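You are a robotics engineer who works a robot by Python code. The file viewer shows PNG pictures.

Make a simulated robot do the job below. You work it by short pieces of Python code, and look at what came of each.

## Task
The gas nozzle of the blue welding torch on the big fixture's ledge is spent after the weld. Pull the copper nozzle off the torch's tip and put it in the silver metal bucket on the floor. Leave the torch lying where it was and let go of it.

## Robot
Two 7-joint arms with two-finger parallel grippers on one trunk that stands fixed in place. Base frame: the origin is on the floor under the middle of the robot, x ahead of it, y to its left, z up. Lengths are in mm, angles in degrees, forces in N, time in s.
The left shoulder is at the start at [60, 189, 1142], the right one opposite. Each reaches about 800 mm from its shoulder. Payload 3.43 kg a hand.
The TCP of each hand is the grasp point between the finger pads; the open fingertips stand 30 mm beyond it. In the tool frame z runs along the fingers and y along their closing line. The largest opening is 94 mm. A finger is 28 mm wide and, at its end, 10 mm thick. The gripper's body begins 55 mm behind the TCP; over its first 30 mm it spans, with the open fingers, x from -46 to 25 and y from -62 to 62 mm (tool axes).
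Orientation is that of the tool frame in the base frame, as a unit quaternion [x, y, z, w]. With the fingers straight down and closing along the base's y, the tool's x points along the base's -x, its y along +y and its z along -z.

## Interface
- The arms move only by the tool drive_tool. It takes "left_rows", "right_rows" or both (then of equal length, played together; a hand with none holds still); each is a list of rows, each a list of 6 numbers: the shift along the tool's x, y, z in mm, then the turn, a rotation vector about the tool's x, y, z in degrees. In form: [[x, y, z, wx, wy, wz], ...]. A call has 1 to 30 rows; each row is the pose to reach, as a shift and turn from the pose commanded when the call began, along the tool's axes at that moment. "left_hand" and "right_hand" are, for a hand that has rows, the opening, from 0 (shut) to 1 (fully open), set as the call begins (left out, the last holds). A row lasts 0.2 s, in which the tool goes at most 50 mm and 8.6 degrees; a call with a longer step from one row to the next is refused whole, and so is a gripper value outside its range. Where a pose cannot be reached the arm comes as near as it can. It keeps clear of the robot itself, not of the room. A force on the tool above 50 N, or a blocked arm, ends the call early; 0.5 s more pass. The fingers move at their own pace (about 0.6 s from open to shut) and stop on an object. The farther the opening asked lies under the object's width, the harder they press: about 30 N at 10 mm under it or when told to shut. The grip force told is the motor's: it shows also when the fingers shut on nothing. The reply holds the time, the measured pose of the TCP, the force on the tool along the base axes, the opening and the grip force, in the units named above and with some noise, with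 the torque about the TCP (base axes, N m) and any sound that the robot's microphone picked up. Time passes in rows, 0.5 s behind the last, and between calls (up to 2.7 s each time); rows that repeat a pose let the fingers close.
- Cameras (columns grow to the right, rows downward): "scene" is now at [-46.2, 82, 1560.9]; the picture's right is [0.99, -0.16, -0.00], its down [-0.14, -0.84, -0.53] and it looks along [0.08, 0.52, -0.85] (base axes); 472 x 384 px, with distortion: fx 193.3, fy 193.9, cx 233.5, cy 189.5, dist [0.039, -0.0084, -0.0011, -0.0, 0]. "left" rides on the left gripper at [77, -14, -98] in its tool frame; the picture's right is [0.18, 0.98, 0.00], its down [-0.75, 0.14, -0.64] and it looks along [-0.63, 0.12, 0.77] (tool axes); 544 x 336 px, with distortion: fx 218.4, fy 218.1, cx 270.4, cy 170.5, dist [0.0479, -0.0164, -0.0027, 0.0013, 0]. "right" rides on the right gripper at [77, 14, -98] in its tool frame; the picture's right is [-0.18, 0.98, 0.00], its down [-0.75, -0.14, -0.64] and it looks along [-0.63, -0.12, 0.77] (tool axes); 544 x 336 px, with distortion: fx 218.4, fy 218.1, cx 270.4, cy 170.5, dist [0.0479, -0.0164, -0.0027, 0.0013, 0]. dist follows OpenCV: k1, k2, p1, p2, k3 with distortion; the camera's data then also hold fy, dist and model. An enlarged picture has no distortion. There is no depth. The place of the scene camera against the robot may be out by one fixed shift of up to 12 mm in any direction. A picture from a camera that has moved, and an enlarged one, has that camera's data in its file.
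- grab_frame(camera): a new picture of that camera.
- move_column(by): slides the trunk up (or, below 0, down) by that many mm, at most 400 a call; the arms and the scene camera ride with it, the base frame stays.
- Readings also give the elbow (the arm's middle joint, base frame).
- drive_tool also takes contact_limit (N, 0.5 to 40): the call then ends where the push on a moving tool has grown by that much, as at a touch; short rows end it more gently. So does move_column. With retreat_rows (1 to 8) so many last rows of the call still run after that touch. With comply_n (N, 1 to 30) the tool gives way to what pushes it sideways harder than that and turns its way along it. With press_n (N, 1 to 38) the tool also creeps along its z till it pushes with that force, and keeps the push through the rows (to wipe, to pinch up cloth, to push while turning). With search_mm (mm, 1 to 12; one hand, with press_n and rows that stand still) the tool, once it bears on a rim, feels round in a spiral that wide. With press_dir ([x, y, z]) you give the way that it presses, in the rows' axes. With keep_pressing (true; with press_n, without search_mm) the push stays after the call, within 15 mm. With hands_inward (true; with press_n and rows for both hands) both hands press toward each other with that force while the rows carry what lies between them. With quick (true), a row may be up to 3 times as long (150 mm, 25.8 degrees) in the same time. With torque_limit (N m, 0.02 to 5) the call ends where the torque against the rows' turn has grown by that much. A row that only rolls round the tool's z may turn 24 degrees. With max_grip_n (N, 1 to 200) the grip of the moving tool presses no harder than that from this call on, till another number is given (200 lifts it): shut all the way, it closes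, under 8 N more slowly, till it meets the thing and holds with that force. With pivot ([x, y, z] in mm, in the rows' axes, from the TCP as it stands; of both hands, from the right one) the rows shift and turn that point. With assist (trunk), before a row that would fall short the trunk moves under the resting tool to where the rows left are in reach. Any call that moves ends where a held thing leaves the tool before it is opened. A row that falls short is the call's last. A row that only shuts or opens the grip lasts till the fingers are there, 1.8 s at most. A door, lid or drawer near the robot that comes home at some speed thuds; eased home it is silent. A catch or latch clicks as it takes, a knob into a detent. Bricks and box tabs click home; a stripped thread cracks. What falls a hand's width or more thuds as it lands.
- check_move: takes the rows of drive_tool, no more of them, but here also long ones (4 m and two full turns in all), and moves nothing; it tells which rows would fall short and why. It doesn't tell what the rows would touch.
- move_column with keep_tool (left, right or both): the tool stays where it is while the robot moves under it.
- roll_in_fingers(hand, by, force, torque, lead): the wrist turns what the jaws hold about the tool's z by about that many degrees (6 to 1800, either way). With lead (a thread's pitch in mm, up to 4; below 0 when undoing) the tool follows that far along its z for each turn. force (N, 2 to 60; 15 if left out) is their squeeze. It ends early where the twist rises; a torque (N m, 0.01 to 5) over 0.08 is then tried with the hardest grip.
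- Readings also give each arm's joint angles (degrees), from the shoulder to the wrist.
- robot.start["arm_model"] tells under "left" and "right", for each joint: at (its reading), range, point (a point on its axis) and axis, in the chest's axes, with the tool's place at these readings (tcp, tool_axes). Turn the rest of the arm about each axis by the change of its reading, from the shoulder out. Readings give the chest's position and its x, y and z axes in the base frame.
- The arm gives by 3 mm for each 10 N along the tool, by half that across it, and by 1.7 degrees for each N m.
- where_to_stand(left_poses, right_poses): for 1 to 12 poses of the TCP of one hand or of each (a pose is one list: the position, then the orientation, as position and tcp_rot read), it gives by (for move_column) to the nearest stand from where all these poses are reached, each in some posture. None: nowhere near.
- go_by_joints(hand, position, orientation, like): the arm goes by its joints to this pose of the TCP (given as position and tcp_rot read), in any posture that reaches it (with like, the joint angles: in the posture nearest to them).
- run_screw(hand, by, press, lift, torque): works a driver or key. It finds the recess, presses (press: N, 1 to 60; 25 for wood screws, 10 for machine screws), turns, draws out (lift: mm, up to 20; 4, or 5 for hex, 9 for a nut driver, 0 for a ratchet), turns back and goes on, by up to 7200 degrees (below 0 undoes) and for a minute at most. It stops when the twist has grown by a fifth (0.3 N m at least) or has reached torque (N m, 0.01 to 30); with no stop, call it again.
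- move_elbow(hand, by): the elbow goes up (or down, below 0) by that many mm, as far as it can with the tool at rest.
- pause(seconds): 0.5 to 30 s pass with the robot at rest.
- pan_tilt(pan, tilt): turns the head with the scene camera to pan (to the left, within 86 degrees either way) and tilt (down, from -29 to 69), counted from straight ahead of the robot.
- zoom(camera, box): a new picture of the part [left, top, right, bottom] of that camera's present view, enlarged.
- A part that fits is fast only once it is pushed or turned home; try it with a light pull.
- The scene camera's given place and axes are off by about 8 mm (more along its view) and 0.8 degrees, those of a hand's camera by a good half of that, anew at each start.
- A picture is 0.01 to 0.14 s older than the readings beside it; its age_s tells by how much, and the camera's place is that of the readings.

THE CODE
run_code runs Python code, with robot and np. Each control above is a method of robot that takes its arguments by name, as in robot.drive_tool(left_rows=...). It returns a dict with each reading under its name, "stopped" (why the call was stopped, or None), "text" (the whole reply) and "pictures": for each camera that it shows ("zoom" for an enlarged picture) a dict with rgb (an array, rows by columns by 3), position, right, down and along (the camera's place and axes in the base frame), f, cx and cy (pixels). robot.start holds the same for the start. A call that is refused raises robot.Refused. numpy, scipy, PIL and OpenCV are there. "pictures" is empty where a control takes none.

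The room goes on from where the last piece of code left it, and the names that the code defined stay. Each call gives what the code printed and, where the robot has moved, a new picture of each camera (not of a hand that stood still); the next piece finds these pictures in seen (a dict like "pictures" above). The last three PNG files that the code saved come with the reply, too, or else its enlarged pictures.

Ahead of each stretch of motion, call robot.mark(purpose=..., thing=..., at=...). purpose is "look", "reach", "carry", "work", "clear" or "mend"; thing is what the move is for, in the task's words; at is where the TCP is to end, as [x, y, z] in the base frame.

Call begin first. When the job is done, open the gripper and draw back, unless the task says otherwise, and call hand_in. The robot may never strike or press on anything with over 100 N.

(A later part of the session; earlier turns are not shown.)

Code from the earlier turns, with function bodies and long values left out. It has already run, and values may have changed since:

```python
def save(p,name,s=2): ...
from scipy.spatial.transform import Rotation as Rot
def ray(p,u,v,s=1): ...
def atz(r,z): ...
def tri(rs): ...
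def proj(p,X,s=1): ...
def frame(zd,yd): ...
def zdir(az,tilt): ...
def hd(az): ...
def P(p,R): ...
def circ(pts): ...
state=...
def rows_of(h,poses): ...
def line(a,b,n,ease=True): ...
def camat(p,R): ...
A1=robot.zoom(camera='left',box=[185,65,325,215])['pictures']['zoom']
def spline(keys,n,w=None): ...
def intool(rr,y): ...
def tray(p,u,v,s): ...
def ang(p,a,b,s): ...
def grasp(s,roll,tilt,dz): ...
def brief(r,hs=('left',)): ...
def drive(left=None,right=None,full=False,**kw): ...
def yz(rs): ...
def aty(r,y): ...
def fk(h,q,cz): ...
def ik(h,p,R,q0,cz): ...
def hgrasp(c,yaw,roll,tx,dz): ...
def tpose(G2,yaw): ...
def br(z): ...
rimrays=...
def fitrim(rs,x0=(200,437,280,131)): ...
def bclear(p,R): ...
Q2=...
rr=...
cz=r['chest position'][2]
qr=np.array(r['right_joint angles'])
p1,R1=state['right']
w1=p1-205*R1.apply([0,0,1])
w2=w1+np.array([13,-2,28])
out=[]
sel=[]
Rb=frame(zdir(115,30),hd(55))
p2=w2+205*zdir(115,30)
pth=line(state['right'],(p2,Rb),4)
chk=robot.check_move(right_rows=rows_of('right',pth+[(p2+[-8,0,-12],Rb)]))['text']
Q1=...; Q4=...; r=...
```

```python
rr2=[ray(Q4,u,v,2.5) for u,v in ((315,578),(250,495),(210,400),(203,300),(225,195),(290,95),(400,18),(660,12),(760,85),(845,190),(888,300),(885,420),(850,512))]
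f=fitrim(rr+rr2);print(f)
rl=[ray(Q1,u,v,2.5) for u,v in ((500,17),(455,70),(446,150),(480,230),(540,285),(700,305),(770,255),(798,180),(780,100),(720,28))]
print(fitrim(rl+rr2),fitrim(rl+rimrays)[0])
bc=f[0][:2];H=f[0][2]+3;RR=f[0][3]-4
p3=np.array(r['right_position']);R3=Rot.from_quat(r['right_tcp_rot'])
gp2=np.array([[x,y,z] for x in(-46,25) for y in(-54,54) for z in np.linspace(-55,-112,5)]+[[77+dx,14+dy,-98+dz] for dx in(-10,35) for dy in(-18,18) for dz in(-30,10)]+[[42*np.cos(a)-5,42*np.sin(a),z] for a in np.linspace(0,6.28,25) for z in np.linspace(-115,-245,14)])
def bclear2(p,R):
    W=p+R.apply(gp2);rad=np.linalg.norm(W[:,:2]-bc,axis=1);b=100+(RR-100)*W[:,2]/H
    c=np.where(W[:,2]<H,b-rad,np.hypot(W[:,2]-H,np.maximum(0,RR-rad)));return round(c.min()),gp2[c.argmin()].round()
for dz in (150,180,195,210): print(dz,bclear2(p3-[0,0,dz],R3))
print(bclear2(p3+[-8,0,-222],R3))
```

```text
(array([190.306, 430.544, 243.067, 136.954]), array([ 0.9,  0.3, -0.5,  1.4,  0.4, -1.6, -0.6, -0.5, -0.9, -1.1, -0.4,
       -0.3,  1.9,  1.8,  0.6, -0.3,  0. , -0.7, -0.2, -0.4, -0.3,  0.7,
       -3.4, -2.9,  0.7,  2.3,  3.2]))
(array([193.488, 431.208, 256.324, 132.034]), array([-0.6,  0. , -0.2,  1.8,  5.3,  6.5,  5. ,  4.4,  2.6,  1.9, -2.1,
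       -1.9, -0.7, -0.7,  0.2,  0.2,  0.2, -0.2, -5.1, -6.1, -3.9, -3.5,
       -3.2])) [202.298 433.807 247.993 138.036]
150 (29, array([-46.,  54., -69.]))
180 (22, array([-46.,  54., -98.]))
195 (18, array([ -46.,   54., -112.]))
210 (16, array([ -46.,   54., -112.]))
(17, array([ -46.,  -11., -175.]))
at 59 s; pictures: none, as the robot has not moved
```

```python
robot.mark(purpose='carry',thing='copper nozzle',at=[float(x) for x in p3-[0,0,210]])
r=robot.move_column(by=-210,contact_limit=3.5);print(r['text'])
Q5=robot.zoom(camera='left',box=[140,20,400,250])['pictures']['zoom']; save(Q5,'l.png',2.5)
Q6=robot.grab_frame(camera='right')['pictures']['right']; save(Q6,'r.png',2)
```

```text
time: 72.6
left_position: [8.4, 464.3, 358.0]
left_tcp_rot: [0.001, 0.985, -0.002, 0.173]
left_ft_force: [0.8, -1.1, 0.3]
left_ft_torque: [-0.04, 0.0, -0.03]
left_grip_width: 48.2
left_finger_force: 0.1
left_joint angles: [113.8, -1.6, 24.8, 113.6, 22.8, 53.8, -129.3]
left_elbow: [24.5, 273.3, 724.6]
right_position: [211.8, 447.4, 139.6]
right_tcp_rot: [0.317, 0.912, 0.185, -0.181]
right_ft_force: [-0.2, 0.4, 0.1]
right_ft_torque: [-0.01, -0.02, -0.02]
right_grip_width: 19.5
right_finger_force: 30.1
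right_joint angles: [-70.2, 89.1, -0.7, 27.4, 29.5, 45.9, 91.2]
right_elbow: [169.2, 113.7, 406.6]
trunk travel left (down, up): [-3.0, 987.0]
chest position: [-0.2, 1.2, 433.4]
chest axes: [[1.0, 0.0, 0.0002], [0.0, 1.0, -0.0024], [-0.0002, 0.0024, 1.0]]
head pan, tilt: [80.7, 58.2]
stops so far: 1
at 73 s; pictures: scene, right, left, l.png, r.png
```

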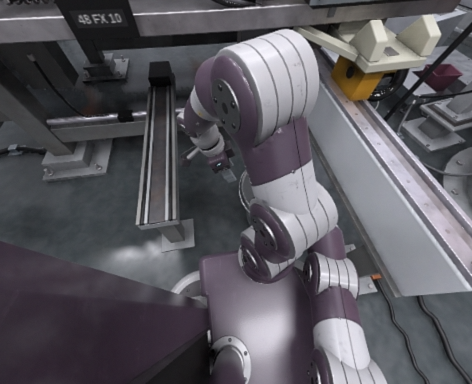

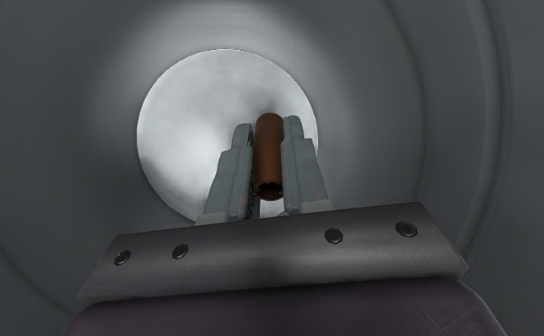

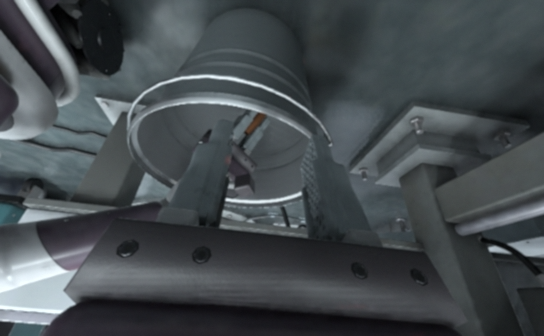

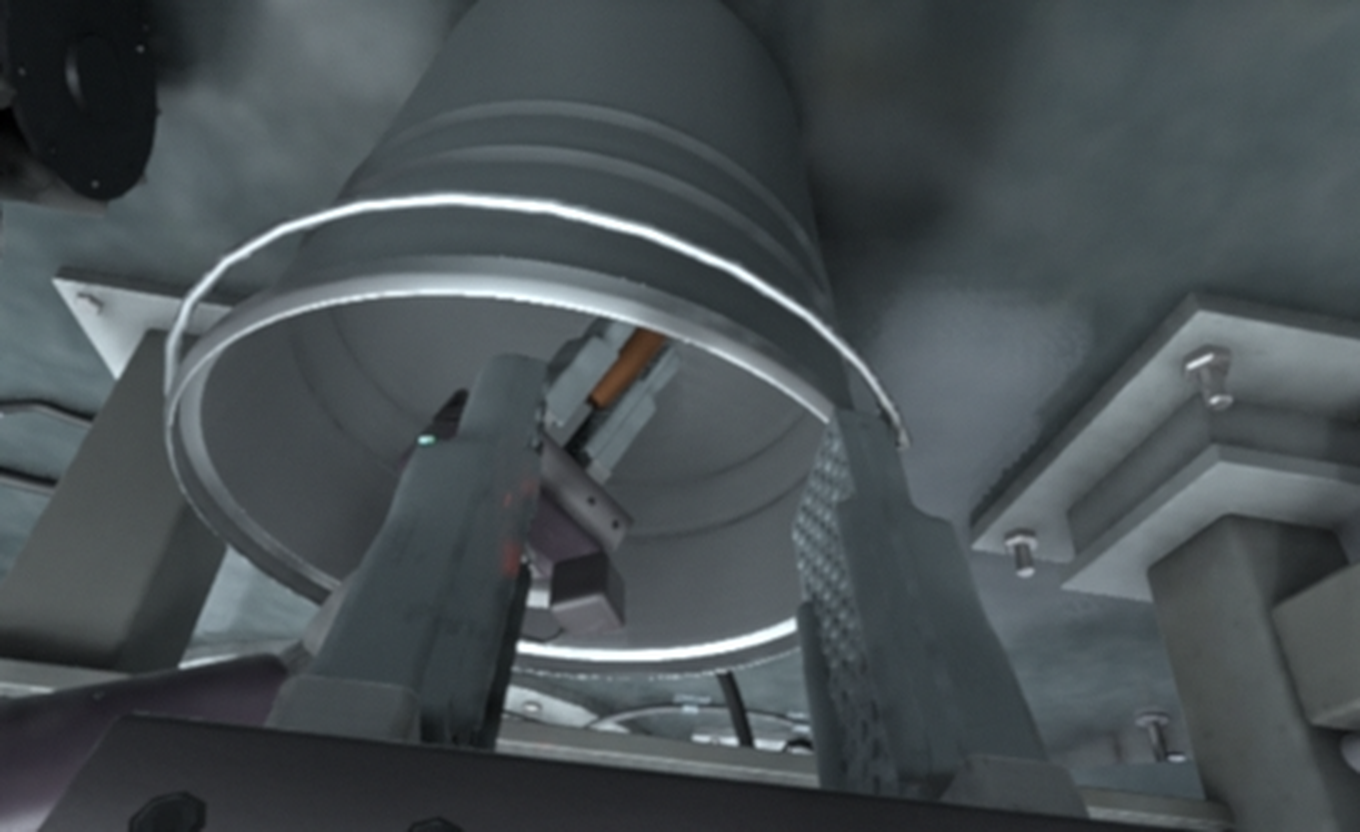

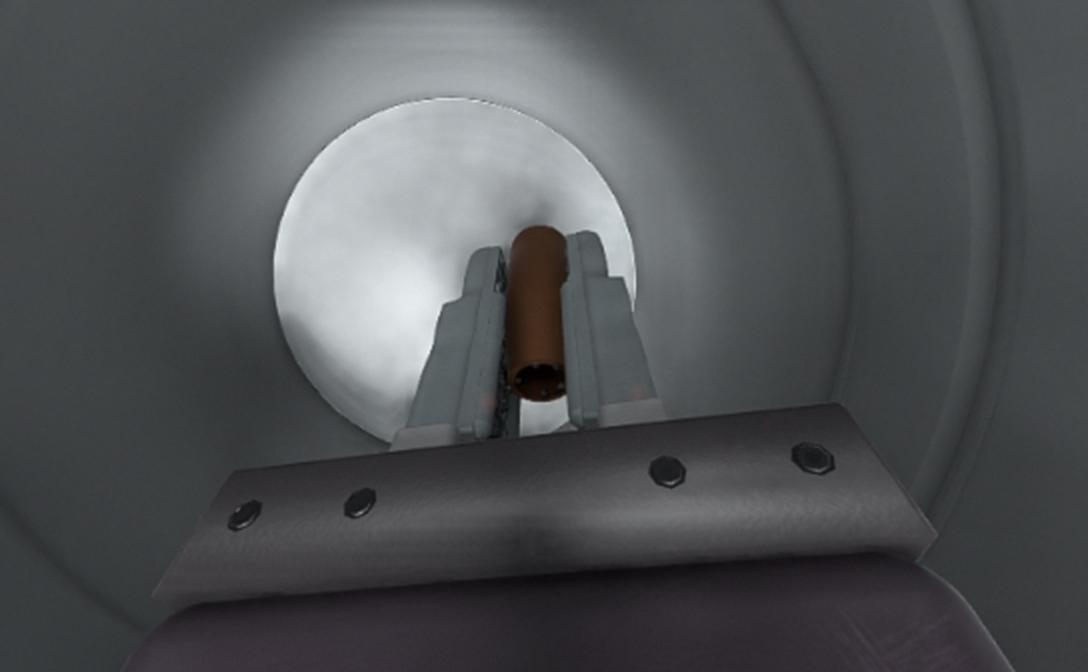

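```python
for h in('left','right'): state[h]=(np.array(r[h+'_position'],float),Rot.from_quat(r[h+'_tcp_rot']))
robot.mark(purpose='clear',thing='copper nozzle',at=[float(x) for x in state['right'][0]+[0,0,330]])
r=drive(right=[state['right']],right_hand=0.6)
Q7=robot.grab_frame(camera='right')['pictures']['right']; save(Q7,'r.png',2)
```

```text
time: 73.8
left_position: [8.4, 464.3, 357.9]
left_tcp_rot: [0.001, 0.985, -0.002, 0.173]
left_ft_force: [-0.3, -0.1, -0.1]
left_mean force: [-0.03, -0.26, -0.21]
left_ft_torque: [0.01, 0.0, 0.0]
left_grip_width: 48.2
left_finger_force: 0.0
left_joint angles: [113.8, -1.6, 24.8, 113.7, 22.8, 53.8, -129.3]
left_elbow: [24.5, 273.3, 724.6]
right_position: [211.1, 449.2, 139.5]
right_tcp_rot: [0.318, 0.913, 0.184, -0.179]
right_ft_force: [0.0, -0.1, -0.2]
right_mean force: [0.16, 0.0, 0.07]
right_ft_torque: [0.04, 0.0, -0.01]
right_grip_width: 56.3
right_finger_force: 0.1
right_joint angles: [-70.4, 90.4, -1.8, 26.3, 28.9, 46.6, 92.0]
right_elbow: [167.1, 108.9, 401.2]
right joints allow a turn about the tool's z of: [80.0, -110.0]
chest position: [-0.2, 1.3, 433.4]
heard: thud
stops so far: 1
at 74 s; pictures: scene, right, r.png
```

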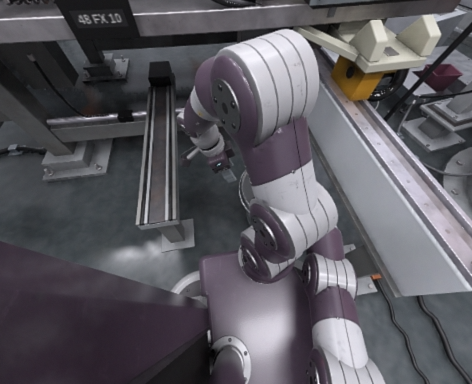

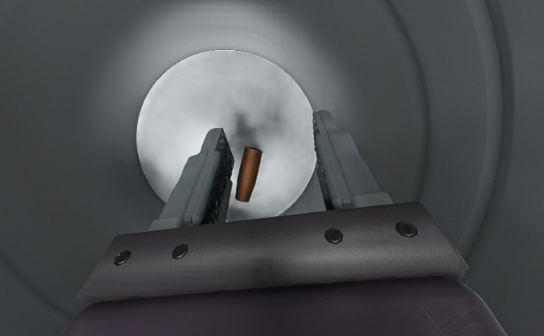

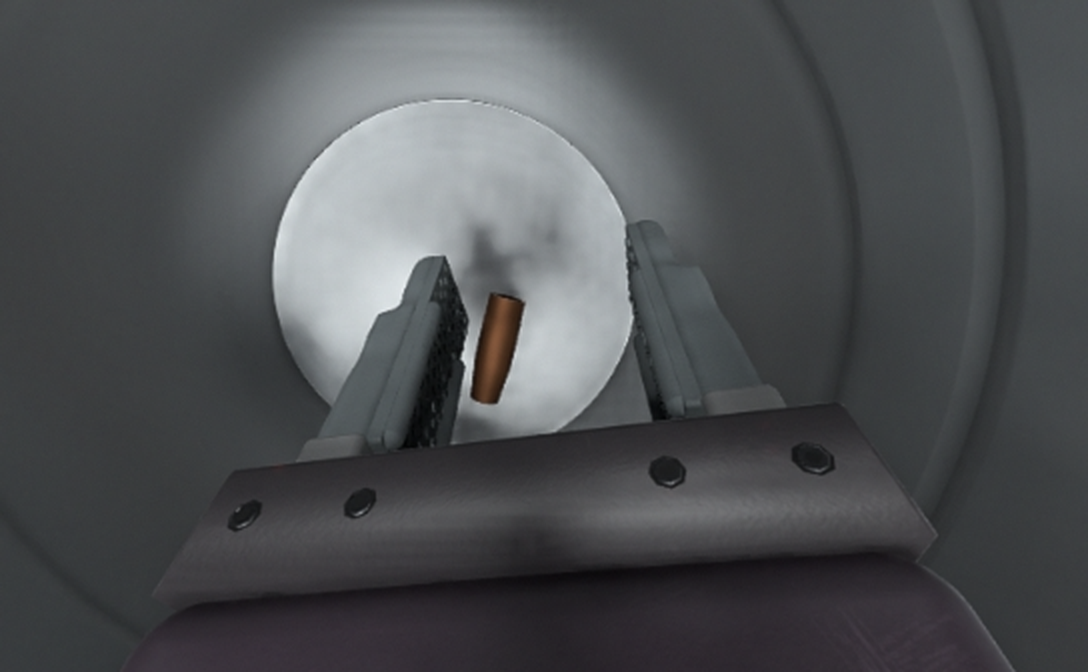

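```python
r=robot.move_column(by=330);print(r['text'])
V1=robot.grab_frame(camera='right')['pictures']['right']; save(V1,'r.png',2)
sc=robot.grab_frame(camera='scene')['pictures']['scene'];u,v=proj(sc,[420,685,800]);print(u,v)
V2=robot.zoom(camera='scene',box=[int(u-70),max(0,int(v-50)),int(u+90),max(0,int(v-50))+115])['pictures']['zoom']; save(V2,'z.png',2.5)
```

```text
time: 78.0
left_position: [8.3, 464.4, 685.6]
left_tcp_rot: [0.001, 0.985, -0.002, 0.175]
left_ft_force: [-0.4, -0.1, -0.4]
left_ft_torque: [0.0, 0.04, -0.02]
left_grip_width: 48.2
left_finger_force: 0.0
left_joint angles: [113.8, 0.7, 20.3, 116.4, 22.9, 53.3, -129.6]
left_elbow: [22.3, 271.4, 1056.9]
right_position: [210.7, 450.1, 469.6]
right_tcp_rot: [0.318, 0.913, 0.184, -0.179]
right_ft_force: [0.6, 0.0, 0.0]
right_ft_torque: [-0.01, 0.02, -0.01]
right_grip_width: 56.3
right_finger_force: 0.0
right_joint angles: [-70.4, 89.9, -1.8, 27.2, 29.1, 46.3, 91.7]
right_elbow: [167.3, 114.8, 733.5]
trunk travel left (down, up): [-333.0, 657.0]
chest position: [-0.6, 2.8, 761.6]
chest axes: [[1.0, 0.0, 0.0002], [0.0, 1.0, -0.0023], [-0.0002, 0.0023, 1.0]]
head pan, tilt: [80.7, 58.2]
stops so far: 1
339.85604503616065 80.74762480378163
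at 78 s; pictures: scene, right, left, r.png, z.png
```

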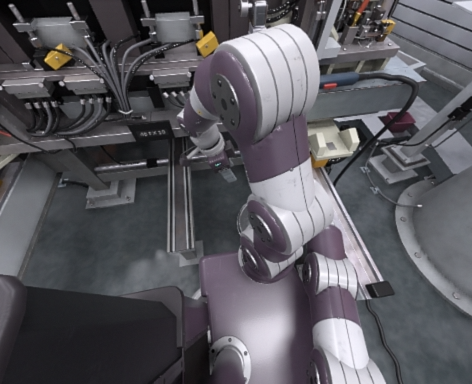

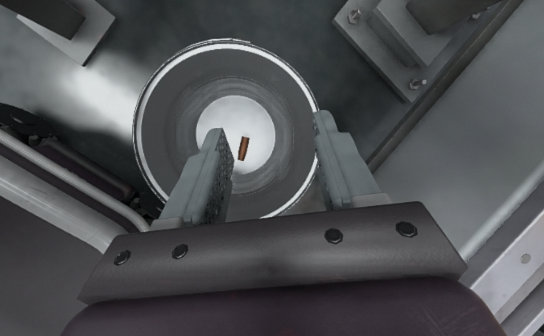

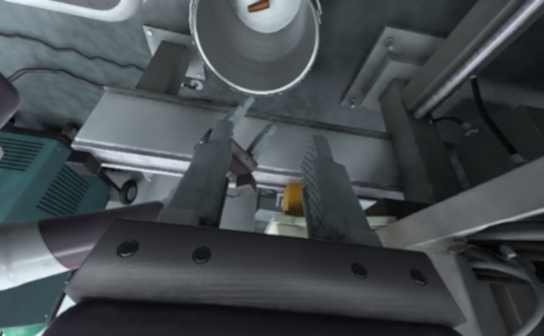

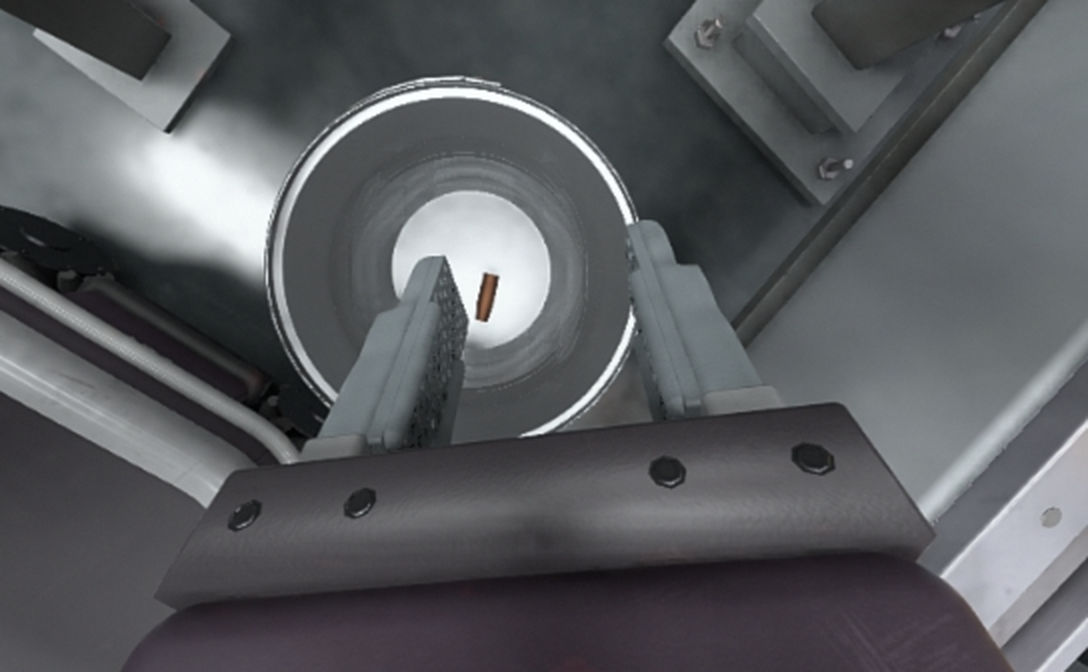

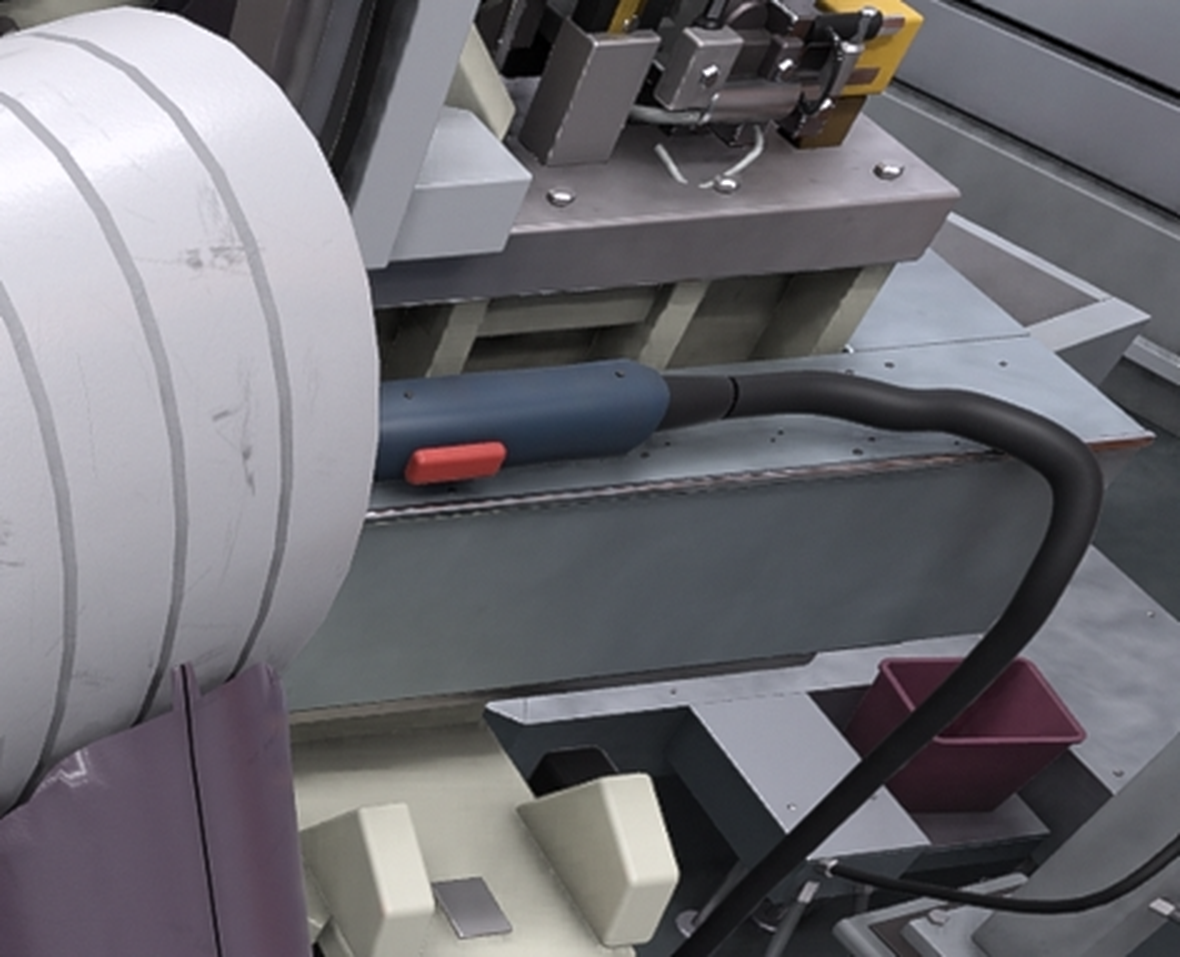

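```python
h0=atz(ray(A1,296,728,2.5),786);h1=atz(ray(V2,645,455,2.5),786)
o_=[atz(ray(A1,*uv,2.5),821)-h0 for uv in ((590,723),(381,825))]
n_=[atz(ray(V2,*uv,2.5),821)-h1 for uv in ((408,395),(619,374))]
print('shift',[b-a for a,b in zip(o_,n_)])
print('yaw',[np.degrees(np.arctan2((x[1]-x[0])[1],(x[1]-x[0])[0])) for x in (o_,n_)])
print('bucket',circ(np.array([atz(ray(V1,u,v,2),243) for u,v in ((460,92),(560,122),(625,205),(330,150),(279,260),(310,390),(590,395))])))
```

```text
shift [array([  5.365, -14.436,   0.   ]), array([  2.832, -14.22 ,   0.   ])]
yaw [np.float64(0.45854132299657907), np.float64(0.5934546794966458)]
bucket (array([191.738, 428.792]), np.float64(138.995539340948))
at 78 s; pictures: none, as the robot has not moved
```

Request:
hand_in()

```text
Handed in.
```

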